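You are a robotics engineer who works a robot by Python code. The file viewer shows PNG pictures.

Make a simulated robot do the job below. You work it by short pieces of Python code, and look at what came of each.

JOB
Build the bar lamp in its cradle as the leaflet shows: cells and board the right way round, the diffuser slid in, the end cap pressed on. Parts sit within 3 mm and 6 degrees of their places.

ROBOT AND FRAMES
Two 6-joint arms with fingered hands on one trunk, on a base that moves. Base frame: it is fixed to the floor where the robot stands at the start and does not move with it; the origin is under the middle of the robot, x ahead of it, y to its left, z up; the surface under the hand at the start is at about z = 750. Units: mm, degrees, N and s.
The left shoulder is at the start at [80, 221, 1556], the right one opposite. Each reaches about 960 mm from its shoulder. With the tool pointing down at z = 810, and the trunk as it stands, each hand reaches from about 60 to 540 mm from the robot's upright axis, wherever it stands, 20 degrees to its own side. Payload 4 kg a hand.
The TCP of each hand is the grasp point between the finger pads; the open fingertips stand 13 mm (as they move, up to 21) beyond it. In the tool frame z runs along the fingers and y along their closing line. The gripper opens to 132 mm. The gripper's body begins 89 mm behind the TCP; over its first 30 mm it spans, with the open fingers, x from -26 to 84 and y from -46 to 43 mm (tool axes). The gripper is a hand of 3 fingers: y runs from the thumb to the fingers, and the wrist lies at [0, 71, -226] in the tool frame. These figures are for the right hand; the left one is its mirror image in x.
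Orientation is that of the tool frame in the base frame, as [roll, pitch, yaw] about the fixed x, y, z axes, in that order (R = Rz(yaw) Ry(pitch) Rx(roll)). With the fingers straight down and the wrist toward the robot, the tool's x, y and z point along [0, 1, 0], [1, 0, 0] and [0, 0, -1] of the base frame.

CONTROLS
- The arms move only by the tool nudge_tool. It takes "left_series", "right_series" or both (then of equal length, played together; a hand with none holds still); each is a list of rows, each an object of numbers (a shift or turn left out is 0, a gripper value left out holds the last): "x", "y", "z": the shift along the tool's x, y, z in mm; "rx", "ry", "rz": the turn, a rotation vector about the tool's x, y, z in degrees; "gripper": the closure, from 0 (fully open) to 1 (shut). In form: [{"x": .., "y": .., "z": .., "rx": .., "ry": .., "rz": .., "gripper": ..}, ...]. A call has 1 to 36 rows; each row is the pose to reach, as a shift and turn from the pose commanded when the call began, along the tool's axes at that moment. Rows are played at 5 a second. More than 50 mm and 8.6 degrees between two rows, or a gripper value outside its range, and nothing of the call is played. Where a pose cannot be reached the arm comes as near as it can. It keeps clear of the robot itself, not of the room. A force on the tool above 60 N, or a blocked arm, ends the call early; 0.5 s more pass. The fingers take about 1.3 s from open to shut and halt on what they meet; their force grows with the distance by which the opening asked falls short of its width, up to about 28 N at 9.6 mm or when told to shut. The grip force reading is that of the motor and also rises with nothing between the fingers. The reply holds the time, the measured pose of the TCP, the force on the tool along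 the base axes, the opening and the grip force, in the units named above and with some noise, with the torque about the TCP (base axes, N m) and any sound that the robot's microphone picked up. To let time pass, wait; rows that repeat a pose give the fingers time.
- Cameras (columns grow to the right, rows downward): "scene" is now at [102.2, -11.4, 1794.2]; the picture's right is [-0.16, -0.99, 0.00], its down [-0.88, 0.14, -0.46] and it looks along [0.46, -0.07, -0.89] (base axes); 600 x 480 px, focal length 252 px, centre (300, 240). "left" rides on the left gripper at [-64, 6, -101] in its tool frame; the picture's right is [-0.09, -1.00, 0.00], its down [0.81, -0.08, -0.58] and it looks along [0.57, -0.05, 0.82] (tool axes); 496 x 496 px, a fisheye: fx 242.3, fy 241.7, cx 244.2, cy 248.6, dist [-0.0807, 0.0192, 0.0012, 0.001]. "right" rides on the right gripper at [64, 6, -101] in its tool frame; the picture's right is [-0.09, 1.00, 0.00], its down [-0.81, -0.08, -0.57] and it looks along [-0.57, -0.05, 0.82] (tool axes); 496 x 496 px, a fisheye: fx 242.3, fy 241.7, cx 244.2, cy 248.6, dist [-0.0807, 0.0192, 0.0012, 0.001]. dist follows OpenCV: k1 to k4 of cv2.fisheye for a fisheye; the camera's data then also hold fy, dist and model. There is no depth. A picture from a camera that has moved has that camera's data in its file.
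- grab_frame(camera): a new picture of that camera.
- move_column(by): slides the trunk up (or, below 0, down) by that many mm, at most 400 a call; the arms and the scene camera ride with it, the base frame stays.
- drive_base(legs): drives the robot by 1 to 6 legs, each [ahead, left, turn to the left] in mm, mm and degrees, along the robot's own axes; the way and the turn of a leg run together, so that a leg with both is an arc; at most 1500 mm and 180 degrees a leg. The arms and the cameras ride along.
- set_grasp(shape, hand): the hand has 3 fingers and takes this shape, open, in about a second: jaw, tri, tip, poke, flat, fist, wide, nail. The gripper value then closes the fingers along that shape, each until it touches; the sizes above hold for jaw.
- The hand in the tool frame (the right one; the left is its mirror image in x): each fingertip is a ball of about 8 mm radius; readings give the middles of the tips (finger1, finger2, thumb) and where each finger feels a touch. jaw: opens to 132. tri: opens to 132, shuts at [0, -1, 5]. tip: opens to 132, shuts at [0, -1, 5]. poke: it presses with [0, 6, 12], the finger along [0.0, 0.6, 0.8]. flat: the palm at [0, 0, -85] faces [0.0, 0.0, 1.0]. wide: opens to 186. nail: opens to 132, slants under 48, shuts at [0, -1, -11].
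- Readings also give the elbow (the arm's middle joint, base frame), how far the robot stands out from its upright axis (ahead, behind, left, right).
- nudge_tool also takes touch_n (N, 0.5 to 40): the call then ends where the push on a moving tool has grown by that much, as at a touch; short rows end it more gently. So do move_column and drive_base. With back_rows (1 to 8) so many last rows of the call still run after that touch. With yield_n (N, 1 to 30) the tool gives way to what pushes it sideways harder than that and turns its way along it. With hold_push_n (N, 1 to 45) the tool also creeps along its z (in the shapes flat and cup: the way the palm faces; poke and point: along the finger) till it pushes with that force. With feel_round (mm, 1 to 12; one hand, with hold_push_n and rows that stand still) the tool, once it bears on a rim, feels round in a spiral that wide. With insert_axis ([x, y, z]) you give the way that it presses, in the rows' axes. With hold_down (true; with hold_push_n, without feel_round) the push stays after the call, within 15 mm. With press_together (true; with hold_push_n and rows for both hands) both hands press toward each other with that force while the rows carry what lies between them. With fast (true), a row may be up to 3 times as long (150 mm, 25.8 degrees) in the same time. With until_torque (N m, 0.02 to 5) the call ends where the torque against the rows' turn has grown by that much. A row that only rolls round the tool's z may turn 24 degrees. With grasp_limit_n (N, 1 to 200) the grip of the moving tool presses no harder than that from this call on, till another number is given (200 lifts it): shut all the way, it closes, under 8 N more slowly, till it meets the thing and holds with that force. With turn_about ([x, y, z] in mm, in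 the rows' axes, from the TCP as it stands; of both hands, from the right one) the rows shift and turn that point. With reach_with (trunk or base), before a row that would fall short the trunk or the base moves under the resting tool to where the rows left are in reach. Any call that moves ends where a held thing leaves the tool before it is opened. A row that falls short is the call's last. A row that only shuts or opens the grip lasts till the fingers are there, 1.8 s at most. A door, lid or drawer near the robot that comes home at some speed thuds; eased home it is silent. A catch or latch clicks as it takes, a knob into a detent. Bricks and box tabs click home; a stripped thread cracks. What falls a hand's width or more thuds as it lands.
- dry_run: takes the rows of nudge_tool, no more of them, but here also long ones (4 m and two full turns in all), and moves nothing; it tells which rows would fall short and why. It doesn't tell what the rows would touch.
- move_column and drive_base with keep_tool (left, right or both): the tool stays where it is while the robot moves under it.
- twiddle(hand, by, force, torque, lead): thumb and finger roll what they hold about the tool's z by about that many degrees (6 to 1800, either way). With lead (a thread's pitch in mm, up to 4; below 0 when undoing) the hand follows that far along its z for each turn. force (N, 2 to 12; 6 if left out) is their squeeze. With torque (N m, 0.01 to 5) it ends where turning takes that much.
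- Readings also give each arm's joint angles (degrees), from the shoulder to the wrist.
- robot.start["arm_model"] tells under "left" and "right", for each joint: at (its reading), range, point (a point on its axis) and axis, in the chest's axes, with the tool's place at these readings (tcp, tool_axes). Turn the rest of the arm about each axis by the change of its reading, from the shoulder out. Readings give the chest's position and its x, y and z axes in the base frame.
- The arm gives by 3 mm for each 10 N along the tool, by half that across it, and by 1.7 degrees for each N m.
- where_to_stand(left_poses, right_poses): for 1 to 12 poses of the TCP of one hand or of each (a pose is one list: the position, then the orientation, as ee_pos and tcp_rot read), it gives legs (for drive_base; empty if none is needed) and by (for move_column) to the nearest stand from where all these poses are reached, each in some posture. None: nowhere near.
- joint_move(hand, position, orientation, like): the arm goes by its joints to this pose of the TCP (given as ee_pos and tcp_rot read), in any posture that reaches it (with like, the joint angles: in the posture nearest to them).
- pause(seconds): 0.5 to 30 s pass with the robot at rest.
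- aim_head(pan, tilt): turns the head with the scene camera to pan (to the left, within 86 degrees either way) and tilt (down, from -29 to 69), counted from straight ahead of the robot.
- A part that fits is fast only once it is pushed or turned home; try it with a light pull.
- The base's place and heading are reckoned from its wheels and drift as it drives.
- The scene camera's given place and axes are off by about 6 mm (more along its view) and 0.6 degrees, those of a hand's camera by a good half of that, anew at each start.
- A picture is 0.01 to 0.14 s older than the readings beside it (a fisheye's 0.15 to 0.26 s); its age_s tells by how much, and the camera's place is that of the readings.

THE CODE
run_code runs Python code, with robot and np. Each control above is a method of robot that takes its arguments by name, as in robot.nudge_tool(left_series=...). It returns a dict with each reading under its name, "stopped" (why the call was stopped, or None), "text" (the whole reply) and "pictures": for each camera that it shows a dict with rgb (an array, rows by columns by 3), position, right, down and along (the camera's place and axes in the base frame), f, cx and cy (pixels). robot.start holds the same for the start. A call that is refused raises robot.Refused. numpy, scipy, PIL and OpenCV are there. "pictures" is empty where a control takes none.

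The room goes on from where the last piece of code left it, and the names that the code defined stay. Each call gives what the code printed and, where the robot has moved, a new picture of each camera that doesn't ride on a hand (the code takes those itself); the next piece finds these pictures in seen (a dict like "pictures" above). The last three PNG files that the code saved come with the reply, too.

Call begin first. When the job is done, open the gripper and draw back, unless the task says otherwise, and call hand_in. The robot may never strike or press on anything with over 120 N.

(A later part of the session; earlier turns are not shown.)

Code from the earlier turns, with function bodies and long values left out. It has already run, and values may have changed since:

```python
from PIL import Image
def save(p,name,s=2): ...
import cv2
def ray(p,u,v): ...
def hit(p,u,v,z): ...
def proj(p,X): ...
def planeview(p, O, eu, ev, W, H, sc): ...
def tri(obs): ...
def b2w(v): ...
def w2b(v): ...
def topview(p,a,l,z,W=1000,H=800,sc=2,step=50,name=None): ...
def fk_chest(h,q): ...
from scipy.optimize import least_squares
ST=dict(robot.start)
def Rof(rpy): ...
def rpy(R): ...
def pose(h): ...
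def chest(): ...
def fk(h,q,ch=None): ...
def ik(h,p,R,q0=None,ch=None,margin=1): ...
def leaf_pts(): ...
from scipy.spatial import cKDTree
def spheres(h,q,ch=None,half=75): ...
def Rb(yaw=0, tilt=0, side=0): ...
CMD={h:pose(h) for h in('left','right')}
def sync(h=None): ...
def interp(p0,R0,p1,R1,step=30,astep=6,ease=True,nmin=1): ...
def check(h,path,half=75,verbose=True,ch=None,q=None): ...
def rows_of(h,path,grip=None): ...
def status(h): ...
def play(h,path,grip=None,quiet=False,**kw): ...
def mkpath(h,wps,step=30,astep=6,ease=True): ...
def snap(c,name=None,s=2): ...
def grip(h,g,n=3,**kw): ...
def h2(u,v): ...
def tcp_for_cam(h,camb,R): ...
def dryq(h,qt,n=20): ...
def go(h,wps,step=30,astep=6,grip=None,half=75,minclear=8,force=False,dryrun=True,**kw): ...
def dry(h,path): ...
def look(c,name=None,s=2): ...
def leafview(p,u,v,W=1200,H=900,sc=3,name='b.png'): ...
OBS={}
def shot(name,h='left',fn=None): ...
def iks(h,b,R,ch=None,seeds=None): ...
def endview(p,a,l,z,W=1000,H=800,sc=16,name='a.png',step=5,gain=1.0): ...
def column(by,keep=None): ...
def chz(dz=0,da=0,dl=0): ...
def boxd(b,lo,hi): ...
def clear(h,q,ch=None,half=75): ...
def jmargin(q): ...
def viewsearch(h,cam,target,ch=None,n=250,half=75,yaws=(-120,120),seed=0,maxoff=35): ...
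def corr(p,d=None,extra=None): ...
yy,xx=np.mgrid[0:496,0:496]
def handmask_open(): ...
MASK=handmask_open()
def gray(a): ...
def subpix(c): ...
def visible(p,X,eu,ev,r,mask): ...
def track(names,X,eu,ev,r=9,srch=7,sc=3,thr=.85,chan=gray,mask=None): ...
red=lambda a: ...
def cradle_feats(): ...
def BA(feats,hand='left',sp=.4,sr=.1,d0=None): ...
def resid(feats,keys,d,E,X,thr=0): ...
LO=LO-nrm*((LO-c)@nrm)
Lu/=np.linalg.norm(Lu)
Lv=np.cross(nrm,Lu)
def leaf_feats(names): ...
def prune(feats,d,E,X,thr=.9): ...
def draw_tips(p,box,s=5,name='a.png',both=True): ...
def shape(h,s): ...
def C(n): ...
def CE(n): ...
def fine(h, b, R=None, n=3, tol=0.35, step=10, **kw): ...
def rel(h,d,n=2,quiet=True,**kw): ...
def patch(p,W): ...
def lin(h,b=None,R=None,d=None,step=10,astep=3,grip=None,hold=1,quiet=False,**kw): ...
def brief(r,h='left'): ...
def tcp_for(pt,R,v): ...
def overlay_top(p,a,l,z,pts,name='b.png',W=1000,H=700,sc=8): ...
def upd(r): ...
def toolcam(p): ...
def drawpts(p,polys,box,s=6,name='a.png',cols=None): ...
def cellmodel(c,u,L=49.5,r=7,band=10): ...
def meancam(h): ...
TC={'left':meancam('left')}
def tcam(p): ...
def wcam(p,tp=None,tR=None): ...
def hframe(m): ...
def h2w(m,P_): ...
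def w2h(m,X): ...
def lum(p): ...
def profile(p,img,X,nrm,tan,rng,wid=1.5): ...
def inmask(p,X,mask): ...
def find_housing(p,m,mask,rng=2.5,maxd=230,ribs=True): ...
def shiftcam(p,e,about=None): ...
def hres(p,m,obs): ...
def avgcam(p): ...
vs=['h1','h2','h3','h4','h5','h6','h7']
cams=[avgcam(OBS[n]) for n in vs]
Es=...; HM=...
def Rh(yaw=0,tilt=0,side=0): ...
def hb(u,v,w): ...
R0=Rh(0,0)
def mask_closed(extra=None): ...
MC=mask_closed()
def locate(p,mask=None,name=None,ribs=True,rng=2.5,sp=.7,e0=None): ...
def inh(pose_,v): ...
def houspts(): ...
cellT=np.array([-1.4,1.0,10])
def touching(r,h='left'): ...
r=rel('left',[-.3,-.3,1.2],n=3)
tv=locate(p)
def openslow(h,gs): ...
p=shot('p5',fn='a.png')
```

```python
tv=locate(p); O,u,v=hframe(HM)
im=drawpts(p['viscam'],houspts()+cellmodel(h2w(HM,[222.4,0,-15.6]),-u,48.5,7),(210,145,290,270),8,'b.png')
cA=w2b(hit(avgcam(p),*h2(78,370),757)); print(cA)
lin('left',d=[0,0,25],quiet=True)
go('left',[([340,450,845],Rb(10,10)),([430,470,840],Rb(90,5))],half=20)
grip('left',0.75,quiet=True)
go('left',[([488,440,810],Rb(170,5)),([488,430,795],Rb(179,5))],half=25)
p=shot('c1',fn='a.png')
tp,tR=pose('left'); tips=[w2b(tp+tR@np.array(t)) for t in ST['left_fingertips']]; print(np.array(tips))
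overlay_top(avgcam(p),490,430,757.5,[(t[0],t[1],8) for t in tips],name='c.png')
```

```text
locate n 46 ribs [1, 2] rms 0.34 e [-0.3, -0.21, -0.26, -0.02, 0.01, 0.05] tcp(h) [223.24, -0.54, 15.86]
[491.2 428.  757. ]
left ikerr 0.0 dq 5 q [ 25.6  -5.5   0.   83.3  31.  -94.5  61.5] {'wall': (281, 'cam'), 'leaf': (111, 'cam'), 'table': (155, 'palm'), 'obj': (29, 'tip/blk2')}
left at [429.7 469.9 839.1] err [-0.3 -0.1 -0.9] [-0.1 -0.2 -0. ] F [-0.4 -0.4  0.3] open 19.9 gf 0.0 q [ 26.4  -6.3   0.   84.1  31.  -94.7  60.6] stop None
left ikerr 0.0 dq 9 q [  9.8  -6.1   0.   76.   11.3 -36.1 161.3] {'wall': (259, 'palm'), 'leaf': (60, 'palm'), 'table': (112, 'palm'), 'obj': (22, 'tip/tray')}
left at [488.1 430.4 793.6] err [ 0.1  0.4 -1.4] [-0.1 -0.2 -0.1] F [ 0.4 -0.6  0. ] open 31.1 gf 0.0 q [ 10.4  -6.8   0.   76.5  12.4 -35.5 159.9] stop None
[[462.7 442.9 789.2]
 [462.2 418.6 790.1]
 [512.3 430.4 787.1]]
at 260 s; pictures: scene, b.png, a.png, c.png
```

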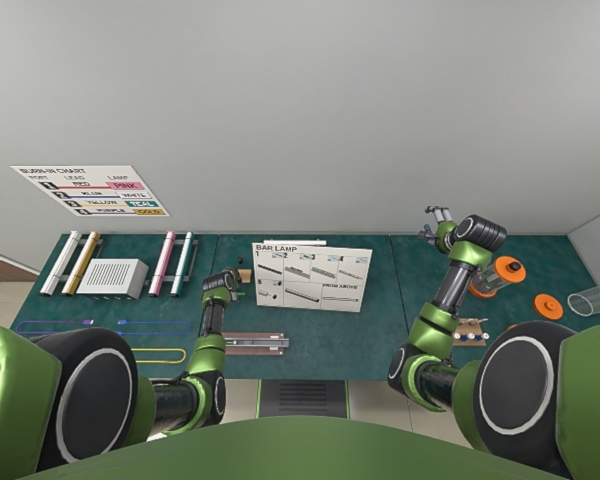

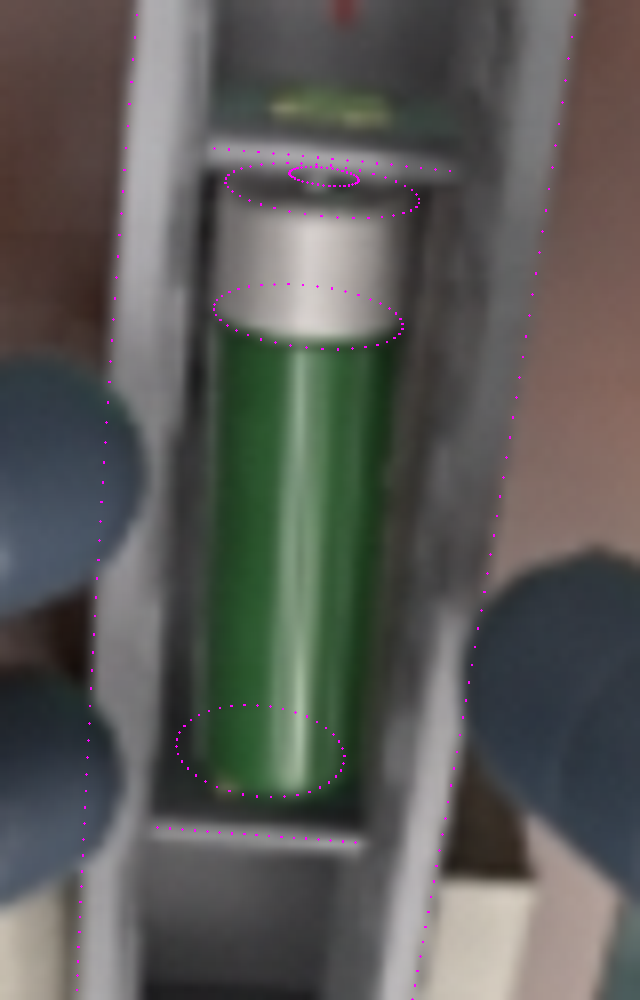

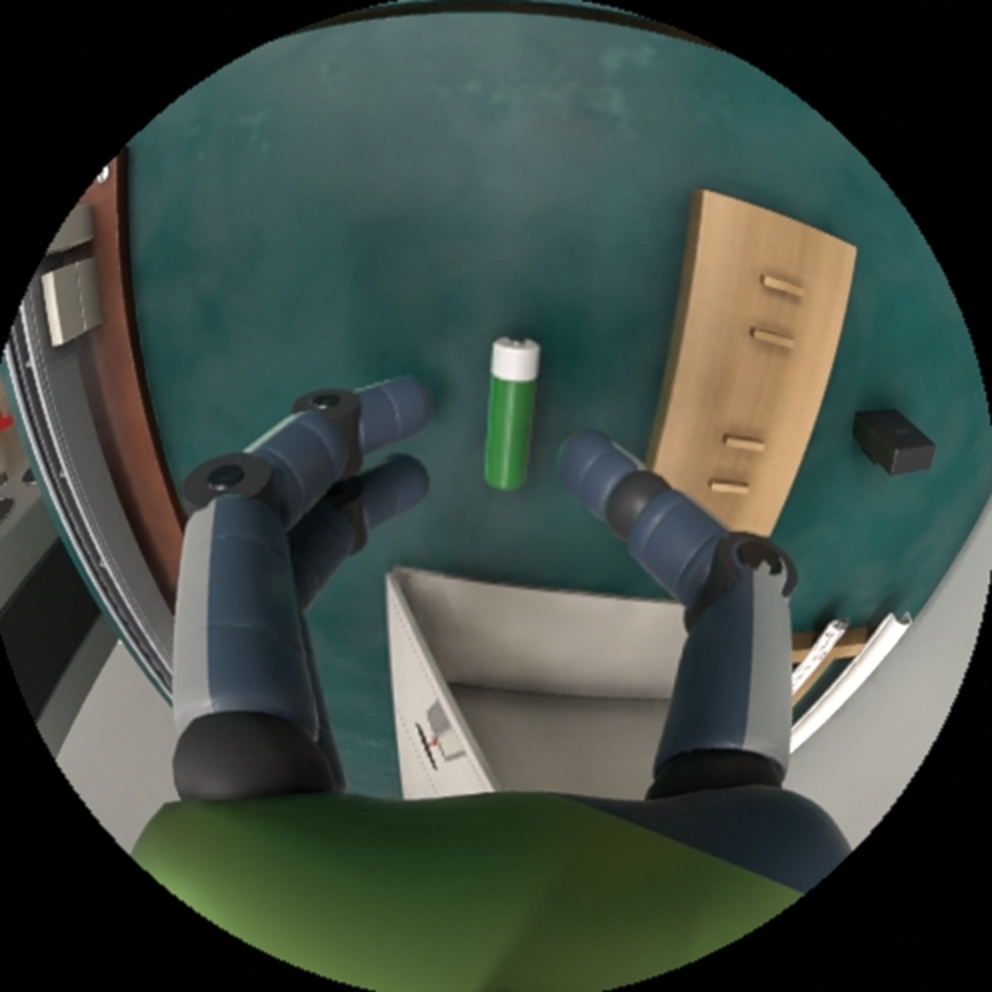

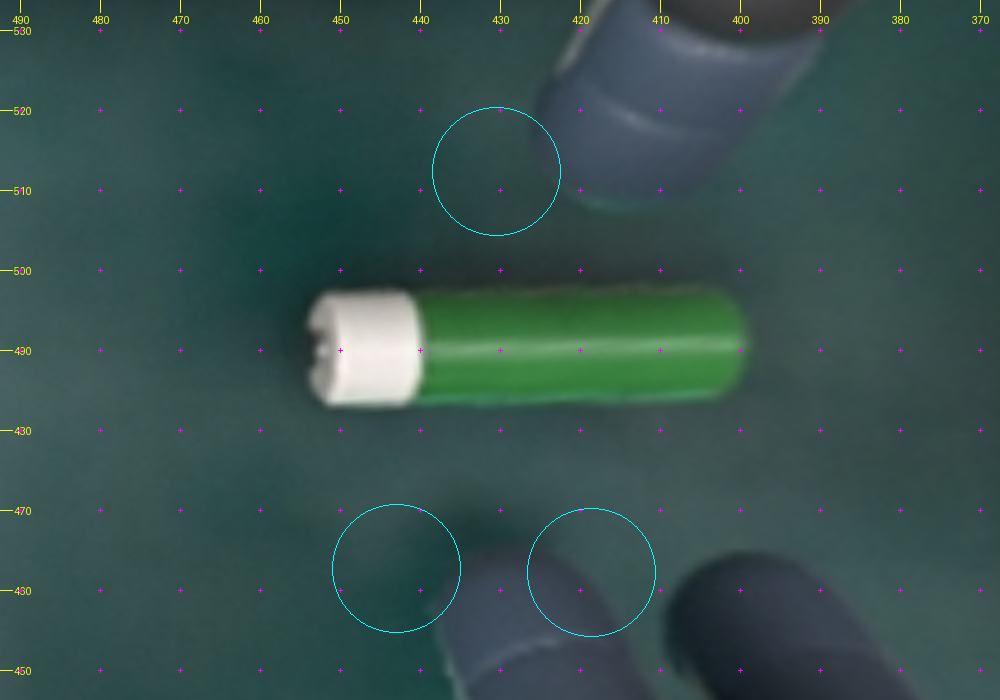

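```python
RA=Rb(180.7,3)
lin('left',[490.8,427.5,773],RA,step=6)
def descend_touch(h,maxn=10,thr=.6,dz=-1,dv=None):
    for i in range(maxn):
        r=rel(h,[0,0,dz] if dv is None else dv,n=3); 
        F=w2b(r[h+'_mean force'])
        print(i,w2b(r[h+'_ee_pos']),F,r.get(h+'_touch'))
        d=np.array([0,0,dz] if dv is None else dv,float)
        if -F@d/np.linalg.norm(d)>thr: return r
descend_touch('left',thr=.8)
r=rel('left',[0,0,1],n=3); brief(r)
r=play('left',[CMD['left']]*8,grip=1.0,grasp_limit_n=5,quiet=True); brief(r)
for dz in (2,2,3):
    r=rel('left',[0,0,dz],n=3); brief(r)
p=shot('c2',fn='a.png')
```

```text
left at [490.1 428.3 771.5] err [-0.7  0.8 -1.5] [-0.1 -0.   0.1] F [ 0.2  0.  -0.2] open 31.1 gf 0.0 q [  9.7  -5.7   0.   70.9  12.4 -29.  161.4] stop None
0 [491.9 428.5 770.4] [-0.2 -0.3 -0.2] None
1 [490.7 428.2 769.4] [-0.2  0.3  0. ] None
2 [489.3 428.5 767. ] [ 0.1 -0.1  0.1] None
3 [488.9 428.5 767.5] [-0.1 -0.5  0.3] None
4 [491.2 429.5 765.6] [-0.1 -0.1  0.3] None
5 [490.8 429.2 765.5] [ 0.3 -0.2  1.2] [None, None, [-0.7, -27.6, 14.7]]
[490.3 427.9 765.6] F [-0.2 -0.2  0.6] T [0.01, -0.01, -0.03] {'mean force': [0.09, 0.67, 1.23], 'opening': 31.8, 'grip_force': 0.0, 'fingertips': [[-12.1, 25.0, 6.4], [12.3, 25.1, 5.6], [0.1, -25.6, 3.6]], 'touch': [None, None, [-0.7, -28.0, 14.9]]} {"left joints allow a turn about the tool's z of": [350.0, 0.0]} None
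[490.3 427.7 765.8] F [-0.2  0.9 -0.1] T [-0.03, 0.01, 0.02] {'mean force': [0.0, 0.12, 0.36], 'opening': 8.8, 'grip_force': 4.7, 'fingertips': [[-12.3, 11.8, 5.0], [12.5, 11.5, 5.3], [-0.5, -14.5, 3.8]], 'touch': [[-12.1, 5.8, 7.1], [12.4, 4.7, 7.0], [-0.1, -8.1, 6.8]]} {"left joints allow a turn about the tool's z of": [350.0, 0.0]} None
[489.9 428.7 768. ] F [ 1.4  0.7 -0.2] T [0.01, 0.02, 0.01] {'mean force': [0.23, 0.15, -0.02], 'opening': 8.8, 'grip_force': 5.3, 'fingertips': [[-12.3, 11.8, 5.0], [12.5, 11.5, 5.3], [-0.5, -14.5, 3.8]], 'touch': [[-11.9, 6.3, 7.1], [12.7, 5.3, 7.3], [0.1, -8.4, 7.2]]} {"left joints allow a turn about the tool's z of": [350.0, 0.0]} None
[490.4 428.3 770.6] F [-0.6  0.4  0. ] T [-0.04, -0.01, 0.01] {'mean force': [0.3, -0.17, -0.25], 'opening': 8.9, 'grip_force': 5.3, 'fingertips': [[-12.3, 11.8, 5.0], [12.5, 11.5, 5.3], [-0.5, -14.5, 3.8]], 'touch': [[-12.2, 6.0, 6.9], [12.7, 5.2, 8.2], [0.1, -8.8, 6.8]]} {"left joints allow a turn about the tool's z of": [350.0, 0.0]} None
[490.1 428.4 772.9] F [-0.6 -0.6  0.2] T [-0.0, 0.02, 0.0] {'mean force': [-0.32, 0.1, 0.39], 'opening': 8.9, 'grip_force': 5.1, 'fingertips': [[-12.3, 11.8, 5.0], [12.5, 11.5, 5.3], [-0.5, -14.5, 3.8]], 'touch': [[-12.3, 6.0, 7.1], [11.1, 4.9, 8.1], [0.9, -8.3, 7.0]]} {"left joints allow a turn about the tool's z of": [350.0, 0.0]} None
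at 272 s; pictures: scene, a.png
```

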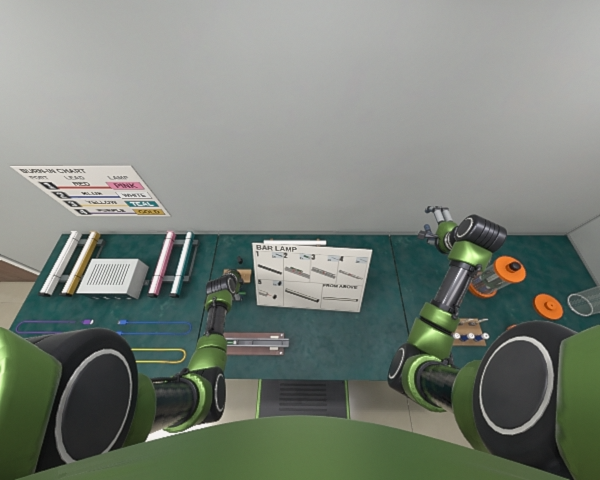

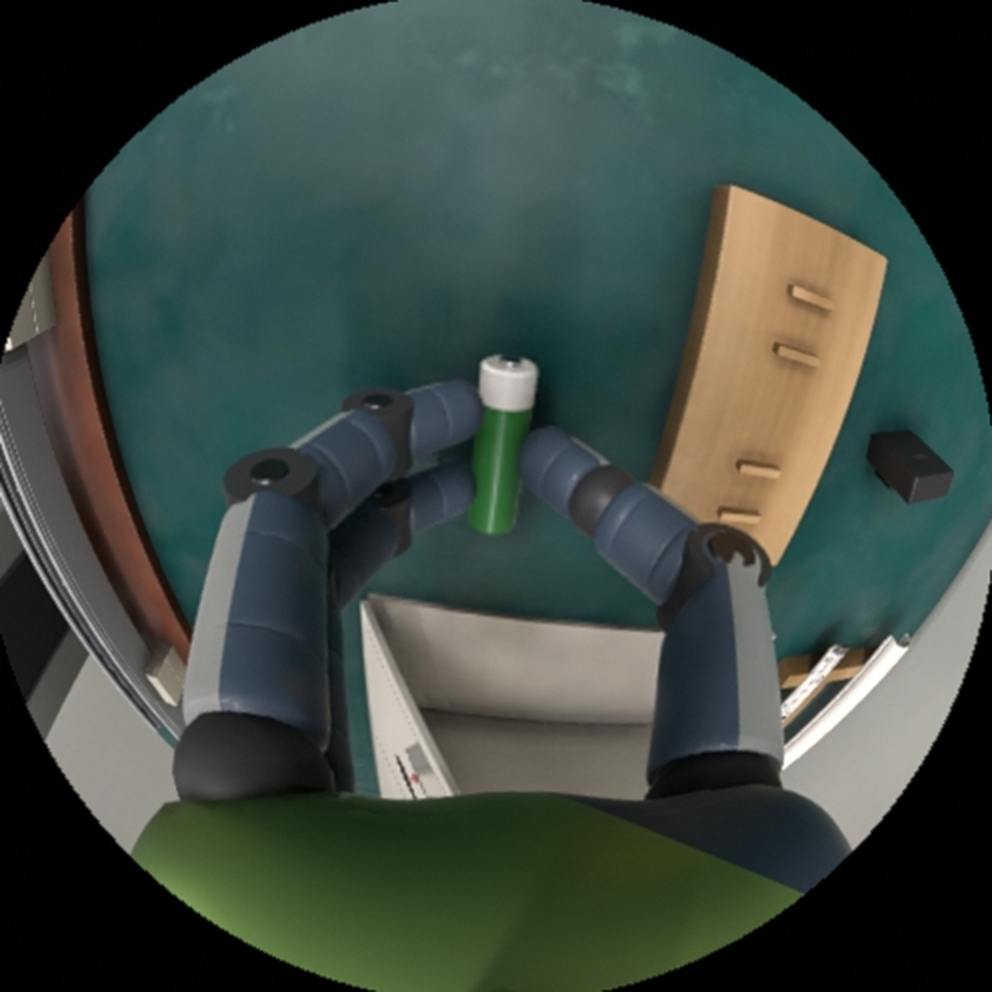

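```python
lin('left',d=[0,0,40],step=12,quiet=True)
cellT=np.array([-.8,-1.2,9.5])
t=tcp_for(hb(165.6,0,20),R0,cellT); print(t)
go('left',[([450,460,840],Rb(120,8)),([420,460,845],Rb(50,15))],half=15,step=25,astep=6)
go('left',[([330,400,835],Rh(0,8)),(t,R0)],half=15,step=25,astep=6)
p=shot('p6',fn='a.png'); brief(ST); tv=locate(p); print(inh(tv,[cellT]).round(2).tolist())
ims=[drawpts(tcam(p),cellmodel(np.array([x,y,z]),np.array([-1,0,0.]),48.5,7),(215,165,285,275),8,None) for x,y,z in((-1,-1.2,8.5),(-.3,-1.2,9.5),(0.3,-.8,10.5))]
Image.fromarray(np.hstack(ims)).save('b.png')
```

```text
[297.4 377.1 823. ]
left ikerr 0.0 dq 9 q [  17.    -9.6    0.    89.3   13.2 -101.    32.3] {'wall': (261, 'palm'), 'leaf': (64, 'palm'), 'table': (133, 'palm'), 'obj': (41, 'tip/tray')}
left at [419.9 460.8 843. ] err [-0.1  0.8 -2. ] [ 0.2  0.2 -0. ] F [-0.3  0.7  0.1] open 8.4 gf 4.8 q [  17.4  -10.1    0.    89.6   13.  -100.9   31.9] stop None
left ikerr 0.0 dq 5 q [   0.1  -18.5    0.    90.8   -0.  -112.5   -0. ] {'wall': (326, 'cam'), 'leaf': (93, 'cam'), 'table': (140, 'palm'), 'obj': (16, 'tip/housing')}
left at [296.4 378.6 820. ] err [-0.9  1.5 -3. ] [ 0.2  0.2 -0.1] F [ 0.6 -0.3 -0.2] open 8.4 gf 4.8 q [   0.1  -19.     0.    90.9   -0.3 -112.     0. ] stop None
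[296.4 378.6 820.1] F [-0.7  0.3 -1.3] T [0.02, 0.03, 0.0] {'mean force': [0.13, 0.02, -0.43], 'opening': 8.4, 'grip_force': 4.5, 'fingertips': [[-12.3, 12.6, 6.1], [12.5, 12.1, 5.9], [-0.5, -14.5, 3.8]], 'touch': [[-11.8, 6.6, 8.3], [11.5, 6.2, 7.9], [-0.2, -7.9, 7.8]]} {} None
locate n 31 ribs [1] rms 1.33 e [0.07, -0.19, 0.59, -0.01, 0.0, -0.0] tcp(h) [167.68, 0.04, 27.52]
[[166.91, -1.18, 18.02]]
at 284 s; pictures: scene, a.png, b.png
```

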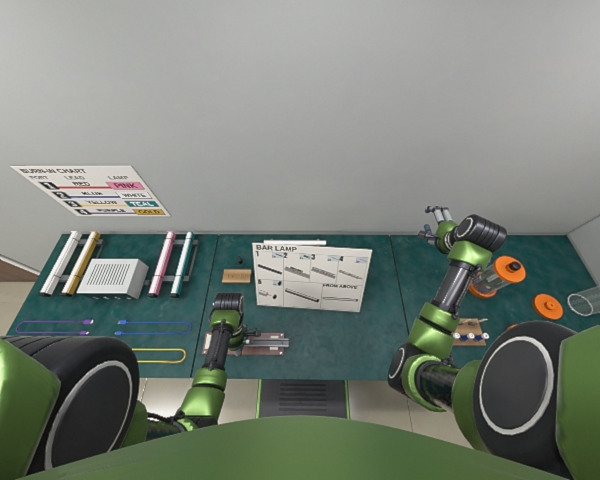

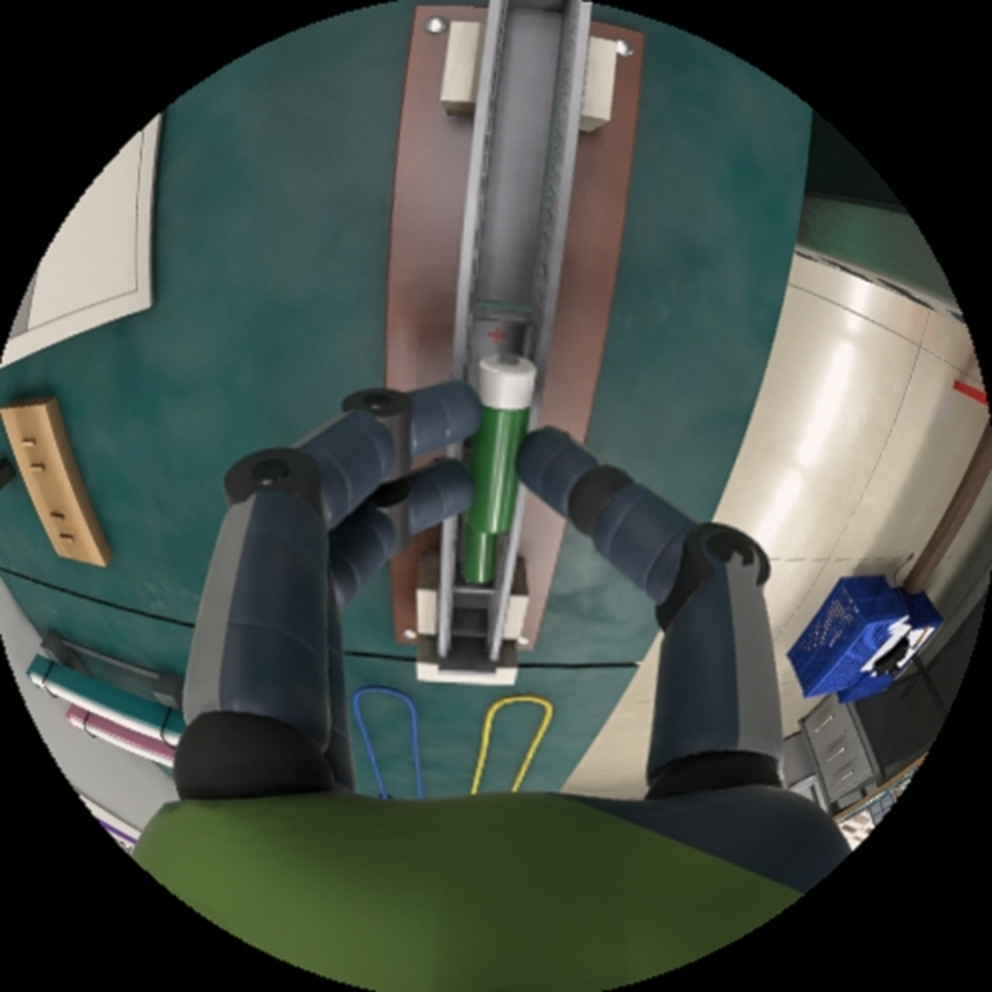

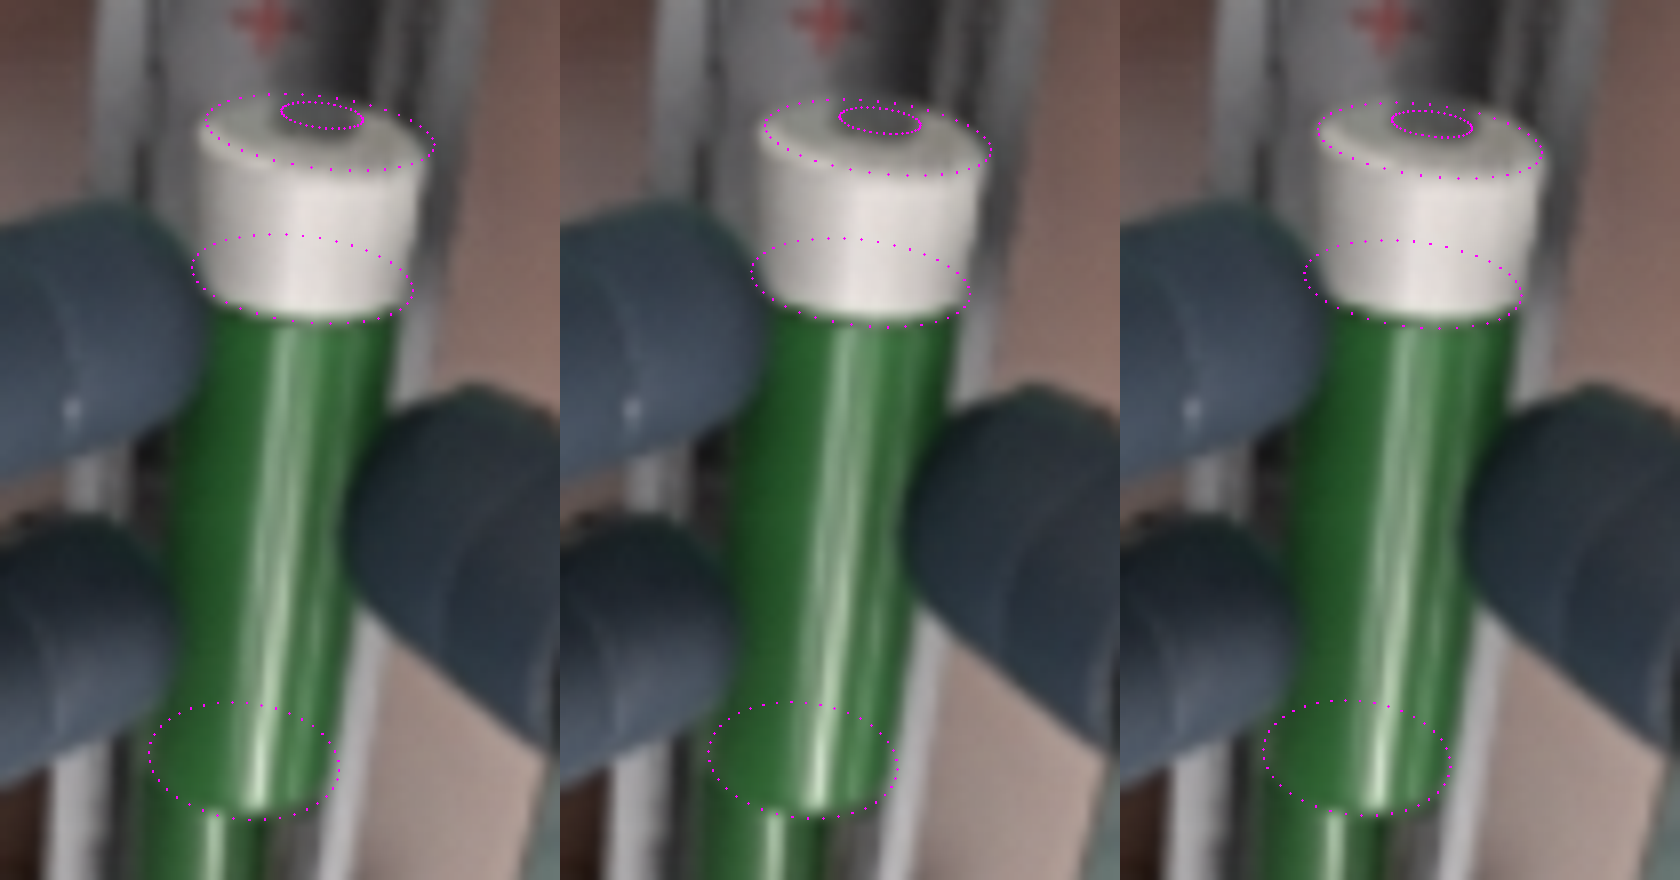

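```python
def plus(c,u0,w=-22.6):
    O,u,v=hframe(HM); I=red(planeview(c,h2w(HM,[u0,0,w]),u,v,100,100,10)); I=cv2.GaussianBlur(I,(0,0),2); I=np.maximum(I-np.median(I)-.35*(I.max()-np.median(I)),0)
    ys,xs=np.mgrid[0:100,0:100]; return u0+((I*xs).sum()/I.sum()-50)/10,((I*ys).sum()/I.sum()-50)/10
for n,c,e in zip(vs,cams,Es):
    if n in('h1','h2','h7'): print(n,np.round(plus(shiftcam(c,e),148.5),2).tolist(),np.round(plus(shiftcam(c,e),204.5),2).tolist())
for n in('p2','p4','p6'): print(n,np.round(plus(OBS[n]['viscam'],148.5),2).tolist())
cellT=np.array([-1.1,-1.0,9.7])
r=lin('left',d=[1,-1,-7],step=4,quiet=True); brief(r)
p=shot('p7'); tv=locate(p,ribs=False); print(inh(tv,[cellT]).round(2).tolist(),np.round(plus(p['viscam'],148.5),2).tolist())
drawpts(p['viscam'],houspts(),(200,120,310,320),5,'a.png');
```

```text
h1 [147.4, 0.63] [203.48, 0.68]
h2 [147.44, 0.5] [204.39, 0.61]
h7 [147.49, 0.56] [203.69, 0.53]
p2 [147.3, 0.64]
p4 [147.23, 0.52]
p6 [147.45, 0.68]
[298.6 377.  813.3] F [-0.4 -0.2 -0.8] T [0.03, -0.01, 0.02] {'opening': 8.0, 'grip_force': 5.0, 'fingertips': [[-12.3, 12.6, 6.1], [12.5, 12.1, 5.9], [-0.5, -14.5, 3.8]], 'touch': [[-10.6, 5.9, 8.3], [11.8, 6.5, 7.6], [-0.1, -6.4, 6.2]]} {"left joints allow a turn about the tool's z of": [160.0, -80.0]} None
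locate n 26 ribs [] rms 0.4 e [-0.69, -0.01, 0.14, -0.0, 0.02, 0.03] tcp(h) [165.89, 1.26, 20.25]
[[164.83, 0.23, 10.55]] [147.0, 0.53]
at 285 s; pictures: scene, a.png
```

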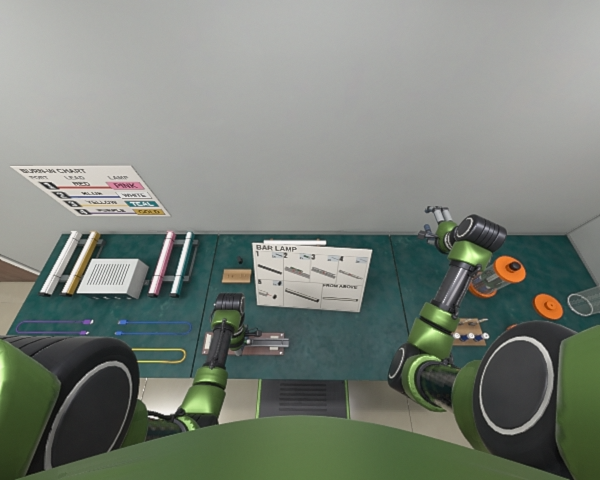

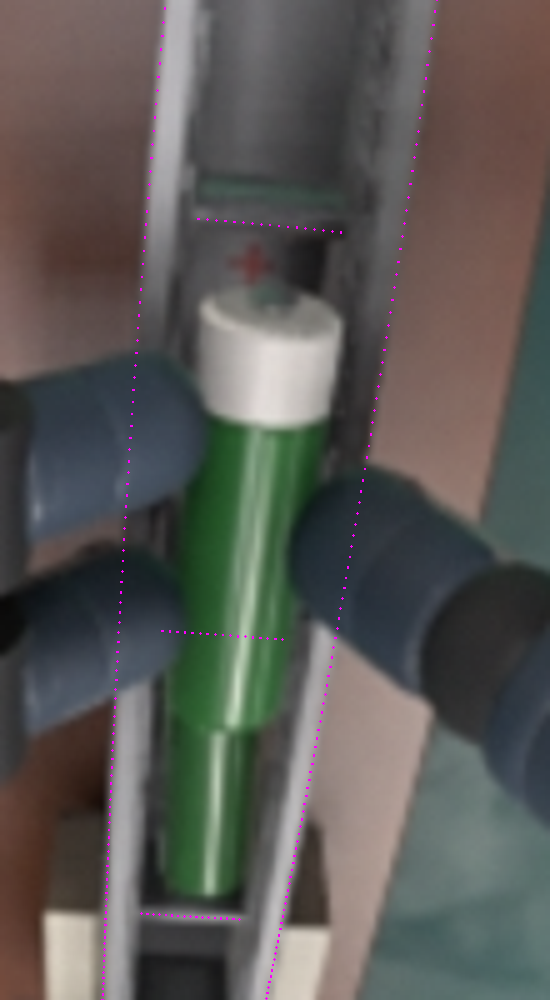

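```python
r=rel('left',[0,.3,-2],n=3); brief(r)
descend_touch('left',maxn=4,thr=.7)
p=shot('p8'); tv=locate(p,ribs=False); c_=inh(tv,cellT); pm=plus(p['viscam'],147.4); print(c_.round(2).tolist(),np.round(pm,2).tolist())
err=np.array([c_[0]+(147.4-pm[0])-165.7,c_[1]]); print(err)
if np.abs(err).max()<.9:
    openslow('left',[.93,.9,.87,.84,.84])
p=shot('p9',fn='a.png'); brief(ST)
```

```text
[297.7 376.8 811.8] F [-0.6  0.3 -0.3] T [0.02, 0.01, -0.04] {'mean force': [0.03, -0.44, -0.31], 'opening': 8.0, 'grip_force': 4.5, 'fingertips': [[-12.3, 12.6, 6.1], [12.5, 12.1, 5.9], [-0.5, -14.5, 3.8]], 'touch': [[-11.4, 6.0, 8.0], [12.2, 6.9, 7.9], [-0.6, -7.0, 6.9]]} {"left joints allow a turn about the tool's z of": [160.0, -80.0]} None
0 [296.2 376.7 810.5] [ 0.2 -0.1  0.2] [[-10.5, 6.2, 7.9], [12.7, 6.0, 8.0], [-0.3, -7.1, 6.5]]
1 [296.2 376.7 810.5] [ 0.  -0.  -0.3] [[-11.0, 5.8, 8.2], [11.8, 6.5, 8.7], [-0.4, -7.1, 7.5]]
2 [297.1 378.  808.5] [-0.  -0.1  0.2] [[-11.8, 5.8, 8.7], [11.4, 6.6, 8.4], [-0.4, -8.0, 6.9]]
3 [296.7 377.2 808.4] [-0.1  0.2  2.1] [[-11.5, 7.6, 9.9], [10.8, 6.2, 9.7], [0.5, -8.2, 7.3]]
locate n 26 ribs [] rms 0.44 e [0.44, 0.01, 0.54, 0.0, -0.01, 0.07] tcp(h) [167.23, 1.63, 15.54]
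[166.16, 0.6, 5.83] [147.45, 0.53]
[0.4 0.6]
[297.6 377.6 807. ] F [ 0.1 -0.1  0.5] T [-0.02, 0.02, 0.01] {'mean force': [-0.3, 0.51, 1.17], 'opening': 21.3, 'grip_force': 0.0, 'fingertips': [[-12.9, 19.3, 4.3], [12.0, 18.5, 5.8], [0.1, -19.3, 3.9]]} {"left joints allow a turn about the tool's z of": [160.0, -80.0]} None
[297.5 377.7 807. ] F [ 0.4  0.6 -0.6] T [-0.01, 0.03, 0.01] {'mean force': [-0.03, 0.14, 0.05], 'opening': 21.7, 'grip_force': 0.1, 'fingertips': [[-12.9, 19.3, 4.3], [12.0, 18.5, 5.8], [0.1, -19.3, 3.9]]} {} None
at 292 s; pictures: scene, a.png
```

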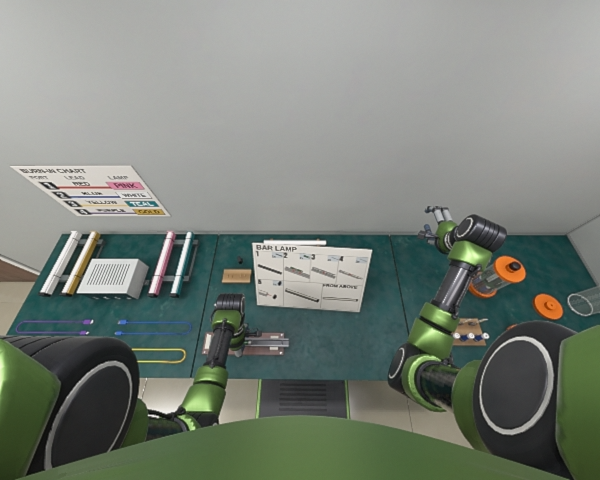

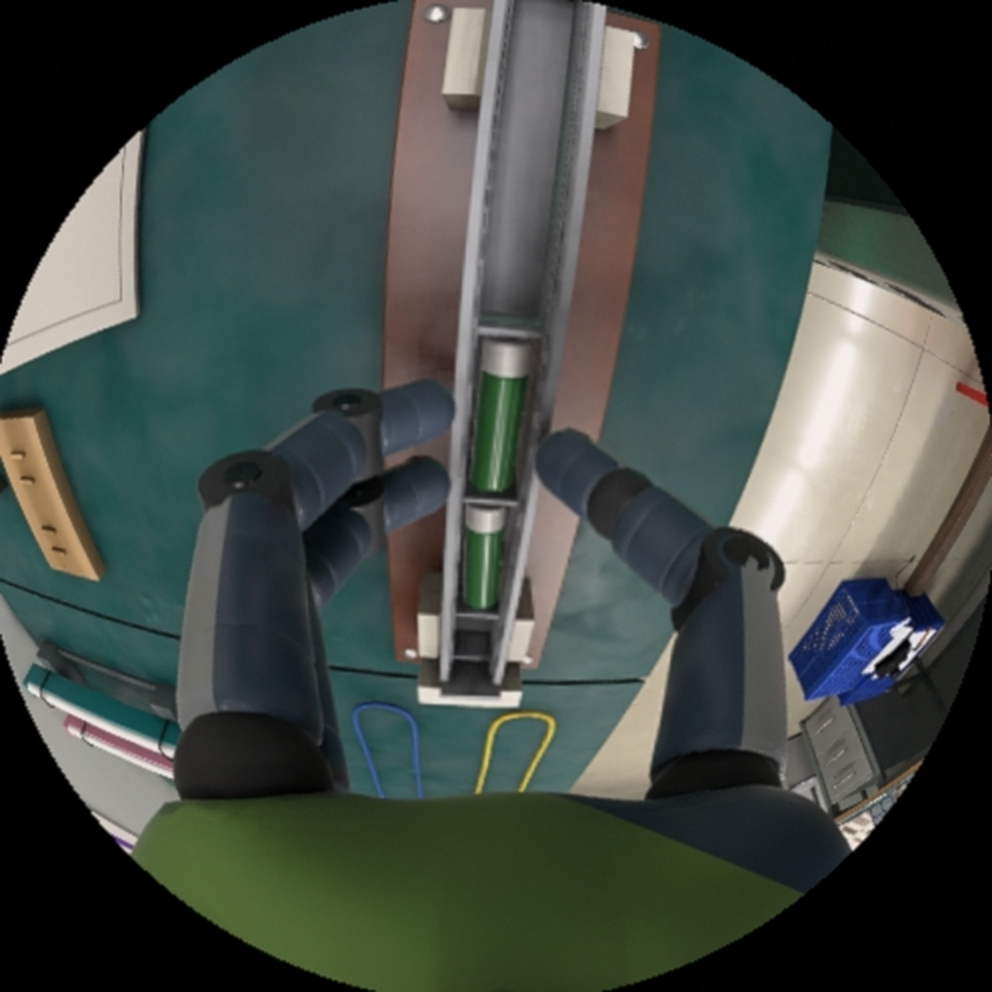

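```python
lin('left',d=[0,0,22],quiet=True); grip('left',0.3,quiet=True)
go('left',[([296,490,832],R0)],half=50)
p=shot('h8'); locate(p,MASK)
ims=[topview(p['viscam'],296,425,z,1400,300,8,step=10) for z in(778,786,793.5,800)]
Image.fromarray(np.vstack(ims)).save('a.png')
go('left',[([300,560,835],Rb(0,4))],half=50)
p=shot('h9',fn='c.png')
ims=[topview(avgcam(p),296,470,z,1400,400,10,step=10) for z in(786,793.5,800)]
Image.fromarray(np.vstack(ims)).save('b.png')
```

```text
left ikerr 0.0 dq 7 q [  25.9  -15.2    0.    89.8  -17.5 -110.9  -26.6] {'wall': (384, 'wrist'), 'leaf': (133, 'tip'), 'table': (149, 'palm'), 'obj': (29, 'tip/blk2')}
left at [295.8 491.4 830.2] err [-0.2  1.4 -1.8] [ 0.1  0.2 -0.1] F [ 0.2  0.1 -0.4] open 92.5 gf 0.1 q [  26.6  -15.6    0.    90.   -18.  -110.4  -27.3] stop None
locate n 45 ribs [2, 3, 4] rms 0.4 e [-0.62, 0.96, 0.0, 0.01, 0.03, -0.01] tcp(h) [281.43, 0.94, 36.47]
left ikerr 0.0 dq 5 q [  39.4  -11.5    0.    88.   -23.1 -104.4  -40.3] {'wall': (388, 'wrist'), 'leaf': (197, 'tip'), 'table': (149, 'palm'), 'obj': (30, 'tip/blk2')}
left at [299.7 560.8 832.8] err [-0.3  0.8 -2.2] [0.3 0.  0.2] F [-0.1 -0.9 -0.2] open 92.5 gf 0.0 q [  40.2  -11.9    0.    88.2  -23.4 -103.8  -40.8] stop None
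at 299 s; pictures: scene, a.png, c.png, b.png
```

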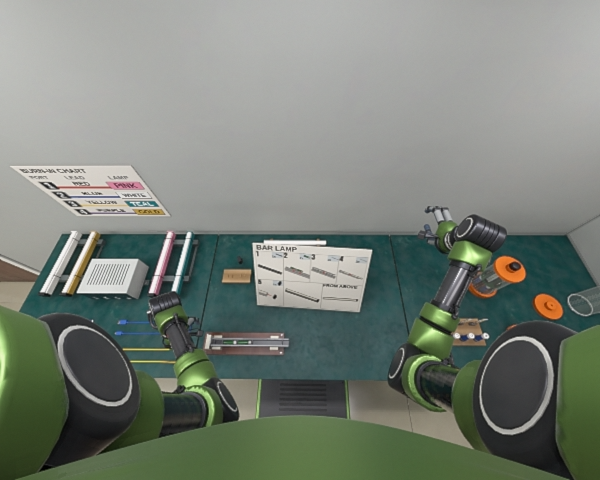

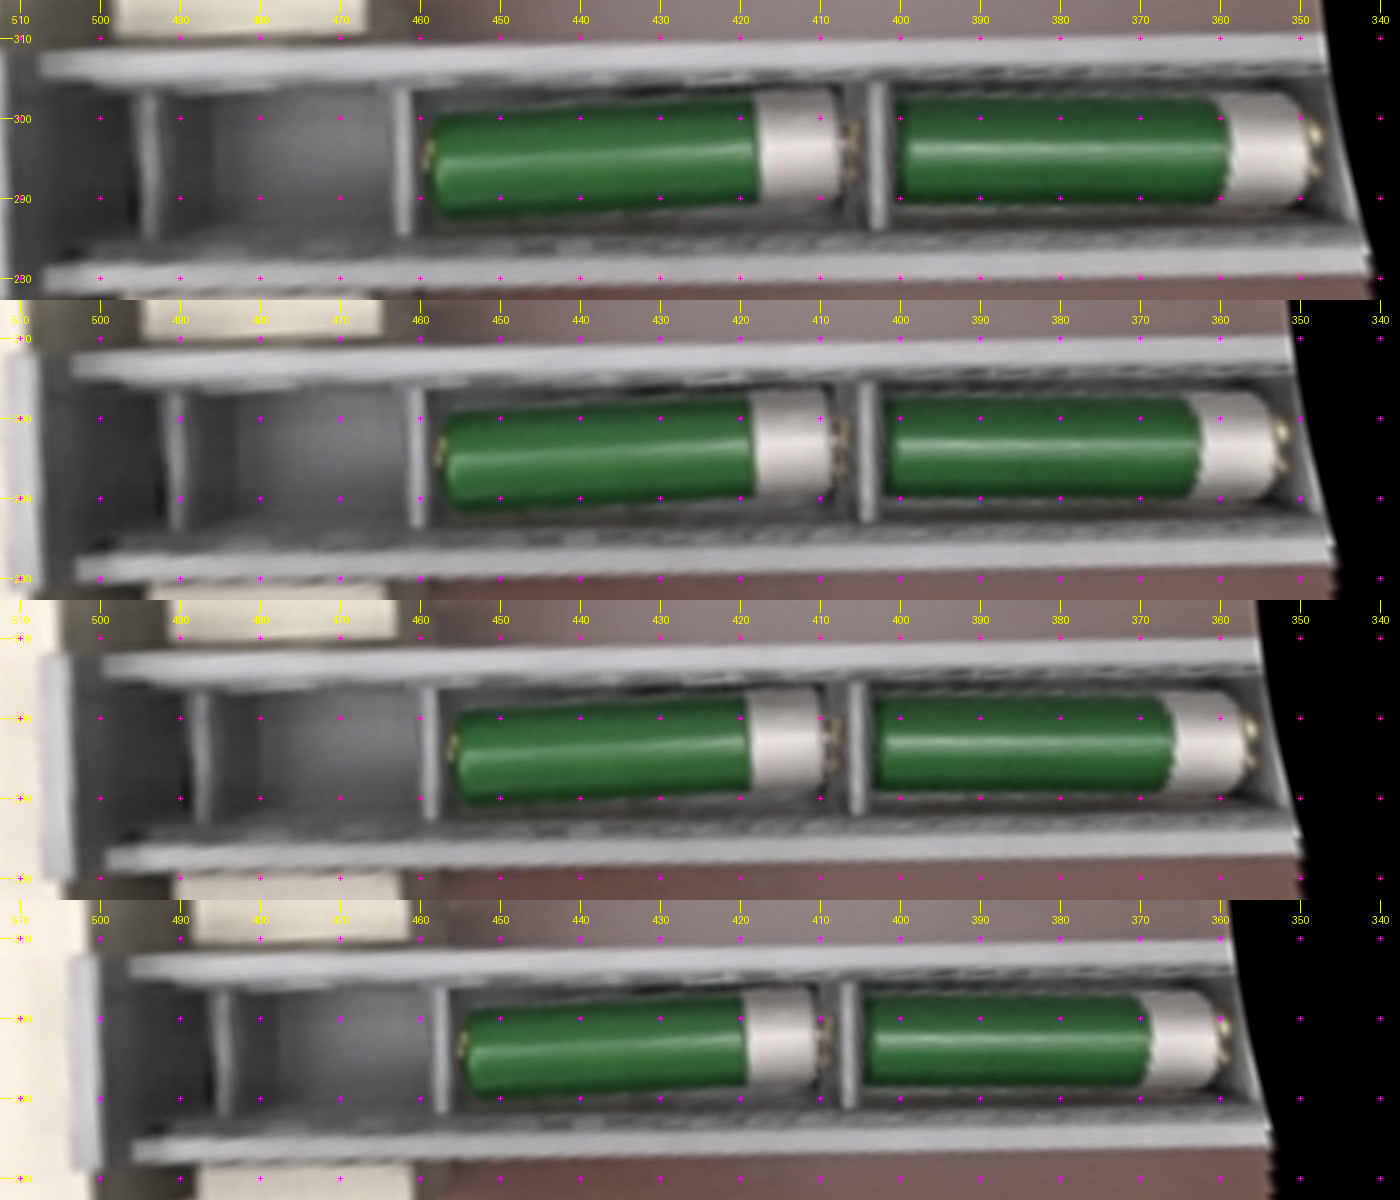

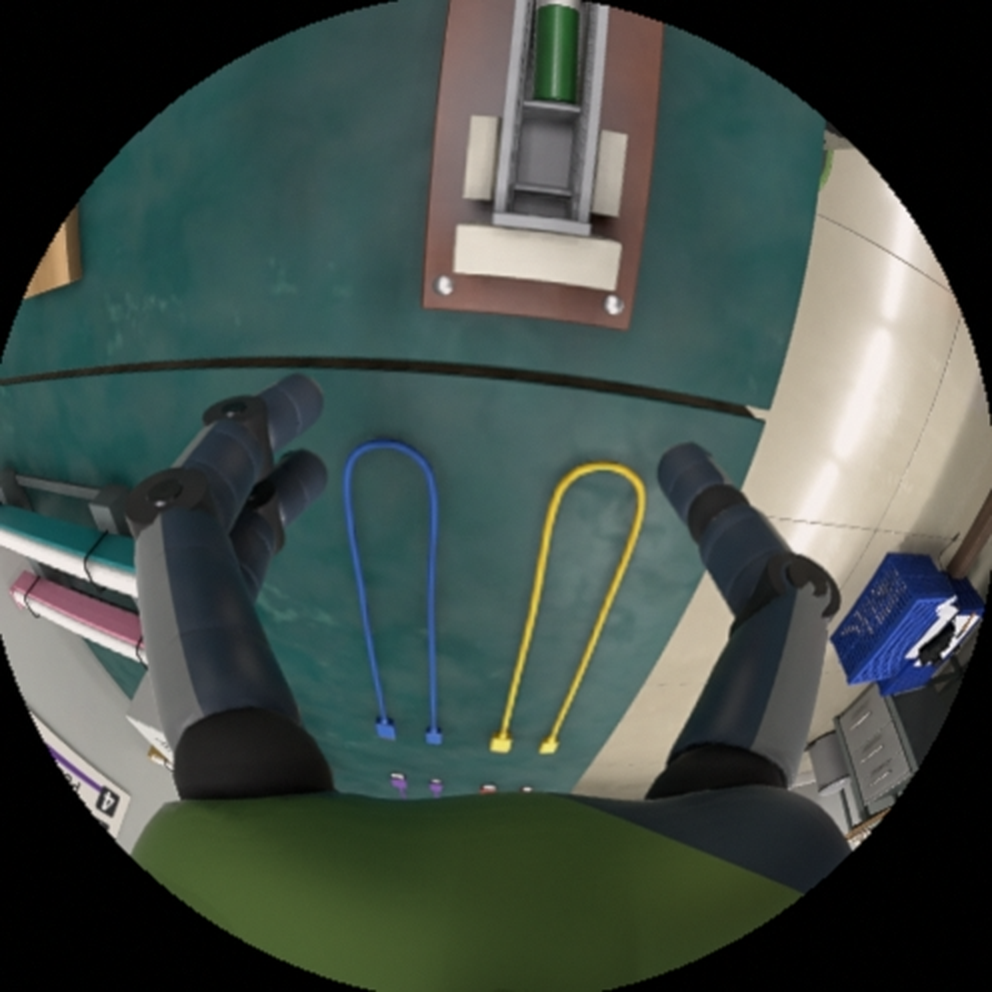

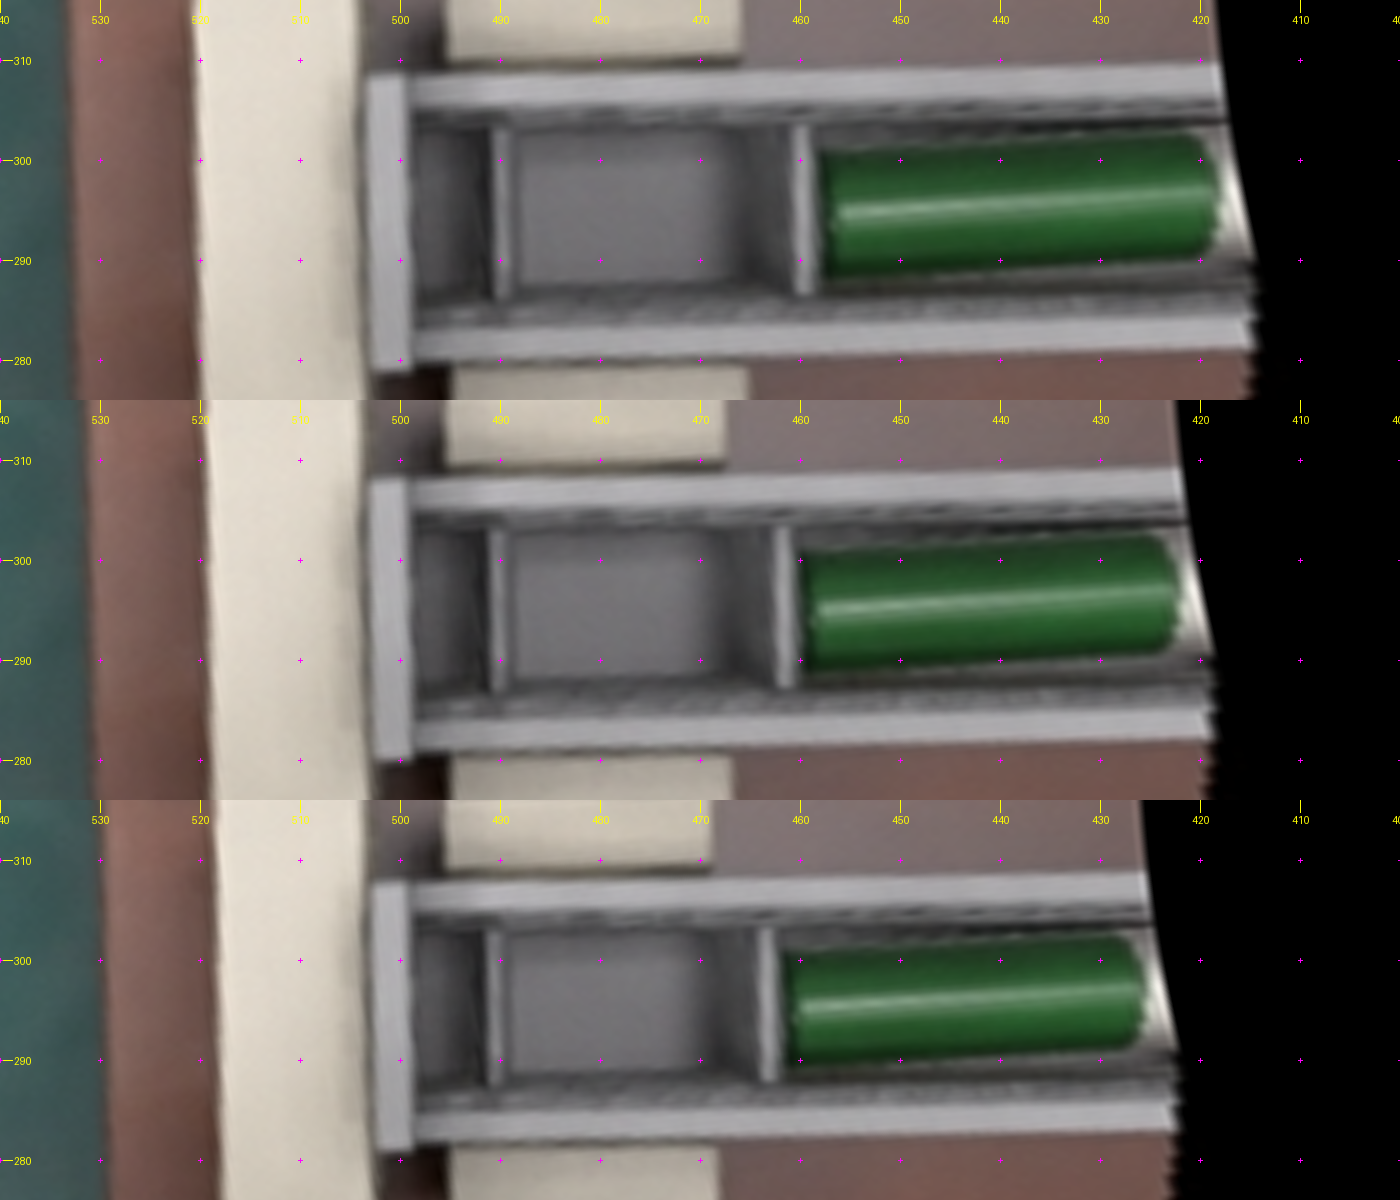

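```python
LF=[w2b(LO)+[-5,0,-9],w2b(LO+Lu*424)+[-5,0,-9],w2b(LO+Lu*424+Lv*305),w2b(LO+Lv*305)]; print(np.array(LF))
LT=cKDTree(leaf_pts())
IGN={'rack'}
def evalpose(h,b,R,ch,half=20,q0=None):
    q,e=ik(h,b2w(b),R,q0 if q0 is not None else [0,10,0,60,0,-90,0],ch)
    if e>1: return None
    return q,round(jmargin(q)),clear(h,q,ch,half)
for da in (60,100,140):
  for dl in (0,60):
    for dz in (0,-50,-100,-150):
        r=evalpose('left',[684,268,777],Rb(0),chz(dz,da,dl)); r2=evalpose('left',[684,268,850],Rb(0,10),chz(dz,da,dl))
        if r: print(da,dl,dz,r, r2 and (r2[1],r2[2]['leaf']))
```

```text
[[ 444.1  333.4  750.5]
 [ 420.9  -89.9  748.9]
 [ 578.1  -99.3 1022.1]
 [ 601.3  324.1 1023.7]]
60 60 -150 (array([ -17.5,   40. ,    0. ,   32. ,   11.4, -110.5,   17. ]), 4, {'wall': (-2, 'wrist'), 'leaf': (-10, 'fore'), 'table': (94, 'palm'), 'obj': (21, 'tip/lbase')}) None
100 0 -100 (array([ -12.5,   29.8,    0. ,   41. ,    8. , -110.2,   11.8]), 5, {'wall': (-2, 'wrist'), 'leaf': (-8, 'fore'), 'table': (94, 'palm'), 'obj': (21, 'tip/lbase')}) None
100 60 -100 (array([ -18.7,   34.8,    0. ,   32.2,   11.9, -105.4,   17.1]), 10, {'wall': (-2, 'wrist'), 'leaf': (3, 'fore'), 'table': (94, 'palm'), 'obj': (21, 'tip/lbase')}) None
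140 0 -50 (array([ -13.5,   26.5,    0. ,   37.2,    8.3, -102.9,   11.6]), 12, {'wall': (-2, 'wrist'), 'leaf': (11, 'fore'), 'table': (94, 'palm'), 'obj': (21, 'tip/lbase')}) None
140 60 -50 (array([-20.1,  32.6,   0. ,  26.2,  12.4, -97.2,  16.6]), 14, {'wall': (-2, 'wrist'), 'leaf': (25, 'fore'), 'table': (94, 'palm'), 'obj': (21, 'tip/lbase')}) (2, (21, 'palm'))
140 60 -100 (array([ -20.1,   24.1,    0. ,   50.4,   13.3, -112.4,   20.2]), 3, {'wall': (-2, 'wrist'), 'leaf': (-16, 'fore'), 'table': (94, 'palm'), 'obj': (21, 'tip/lbase')}) None
at 299 s; pictures: none, as the robot has not moved
```

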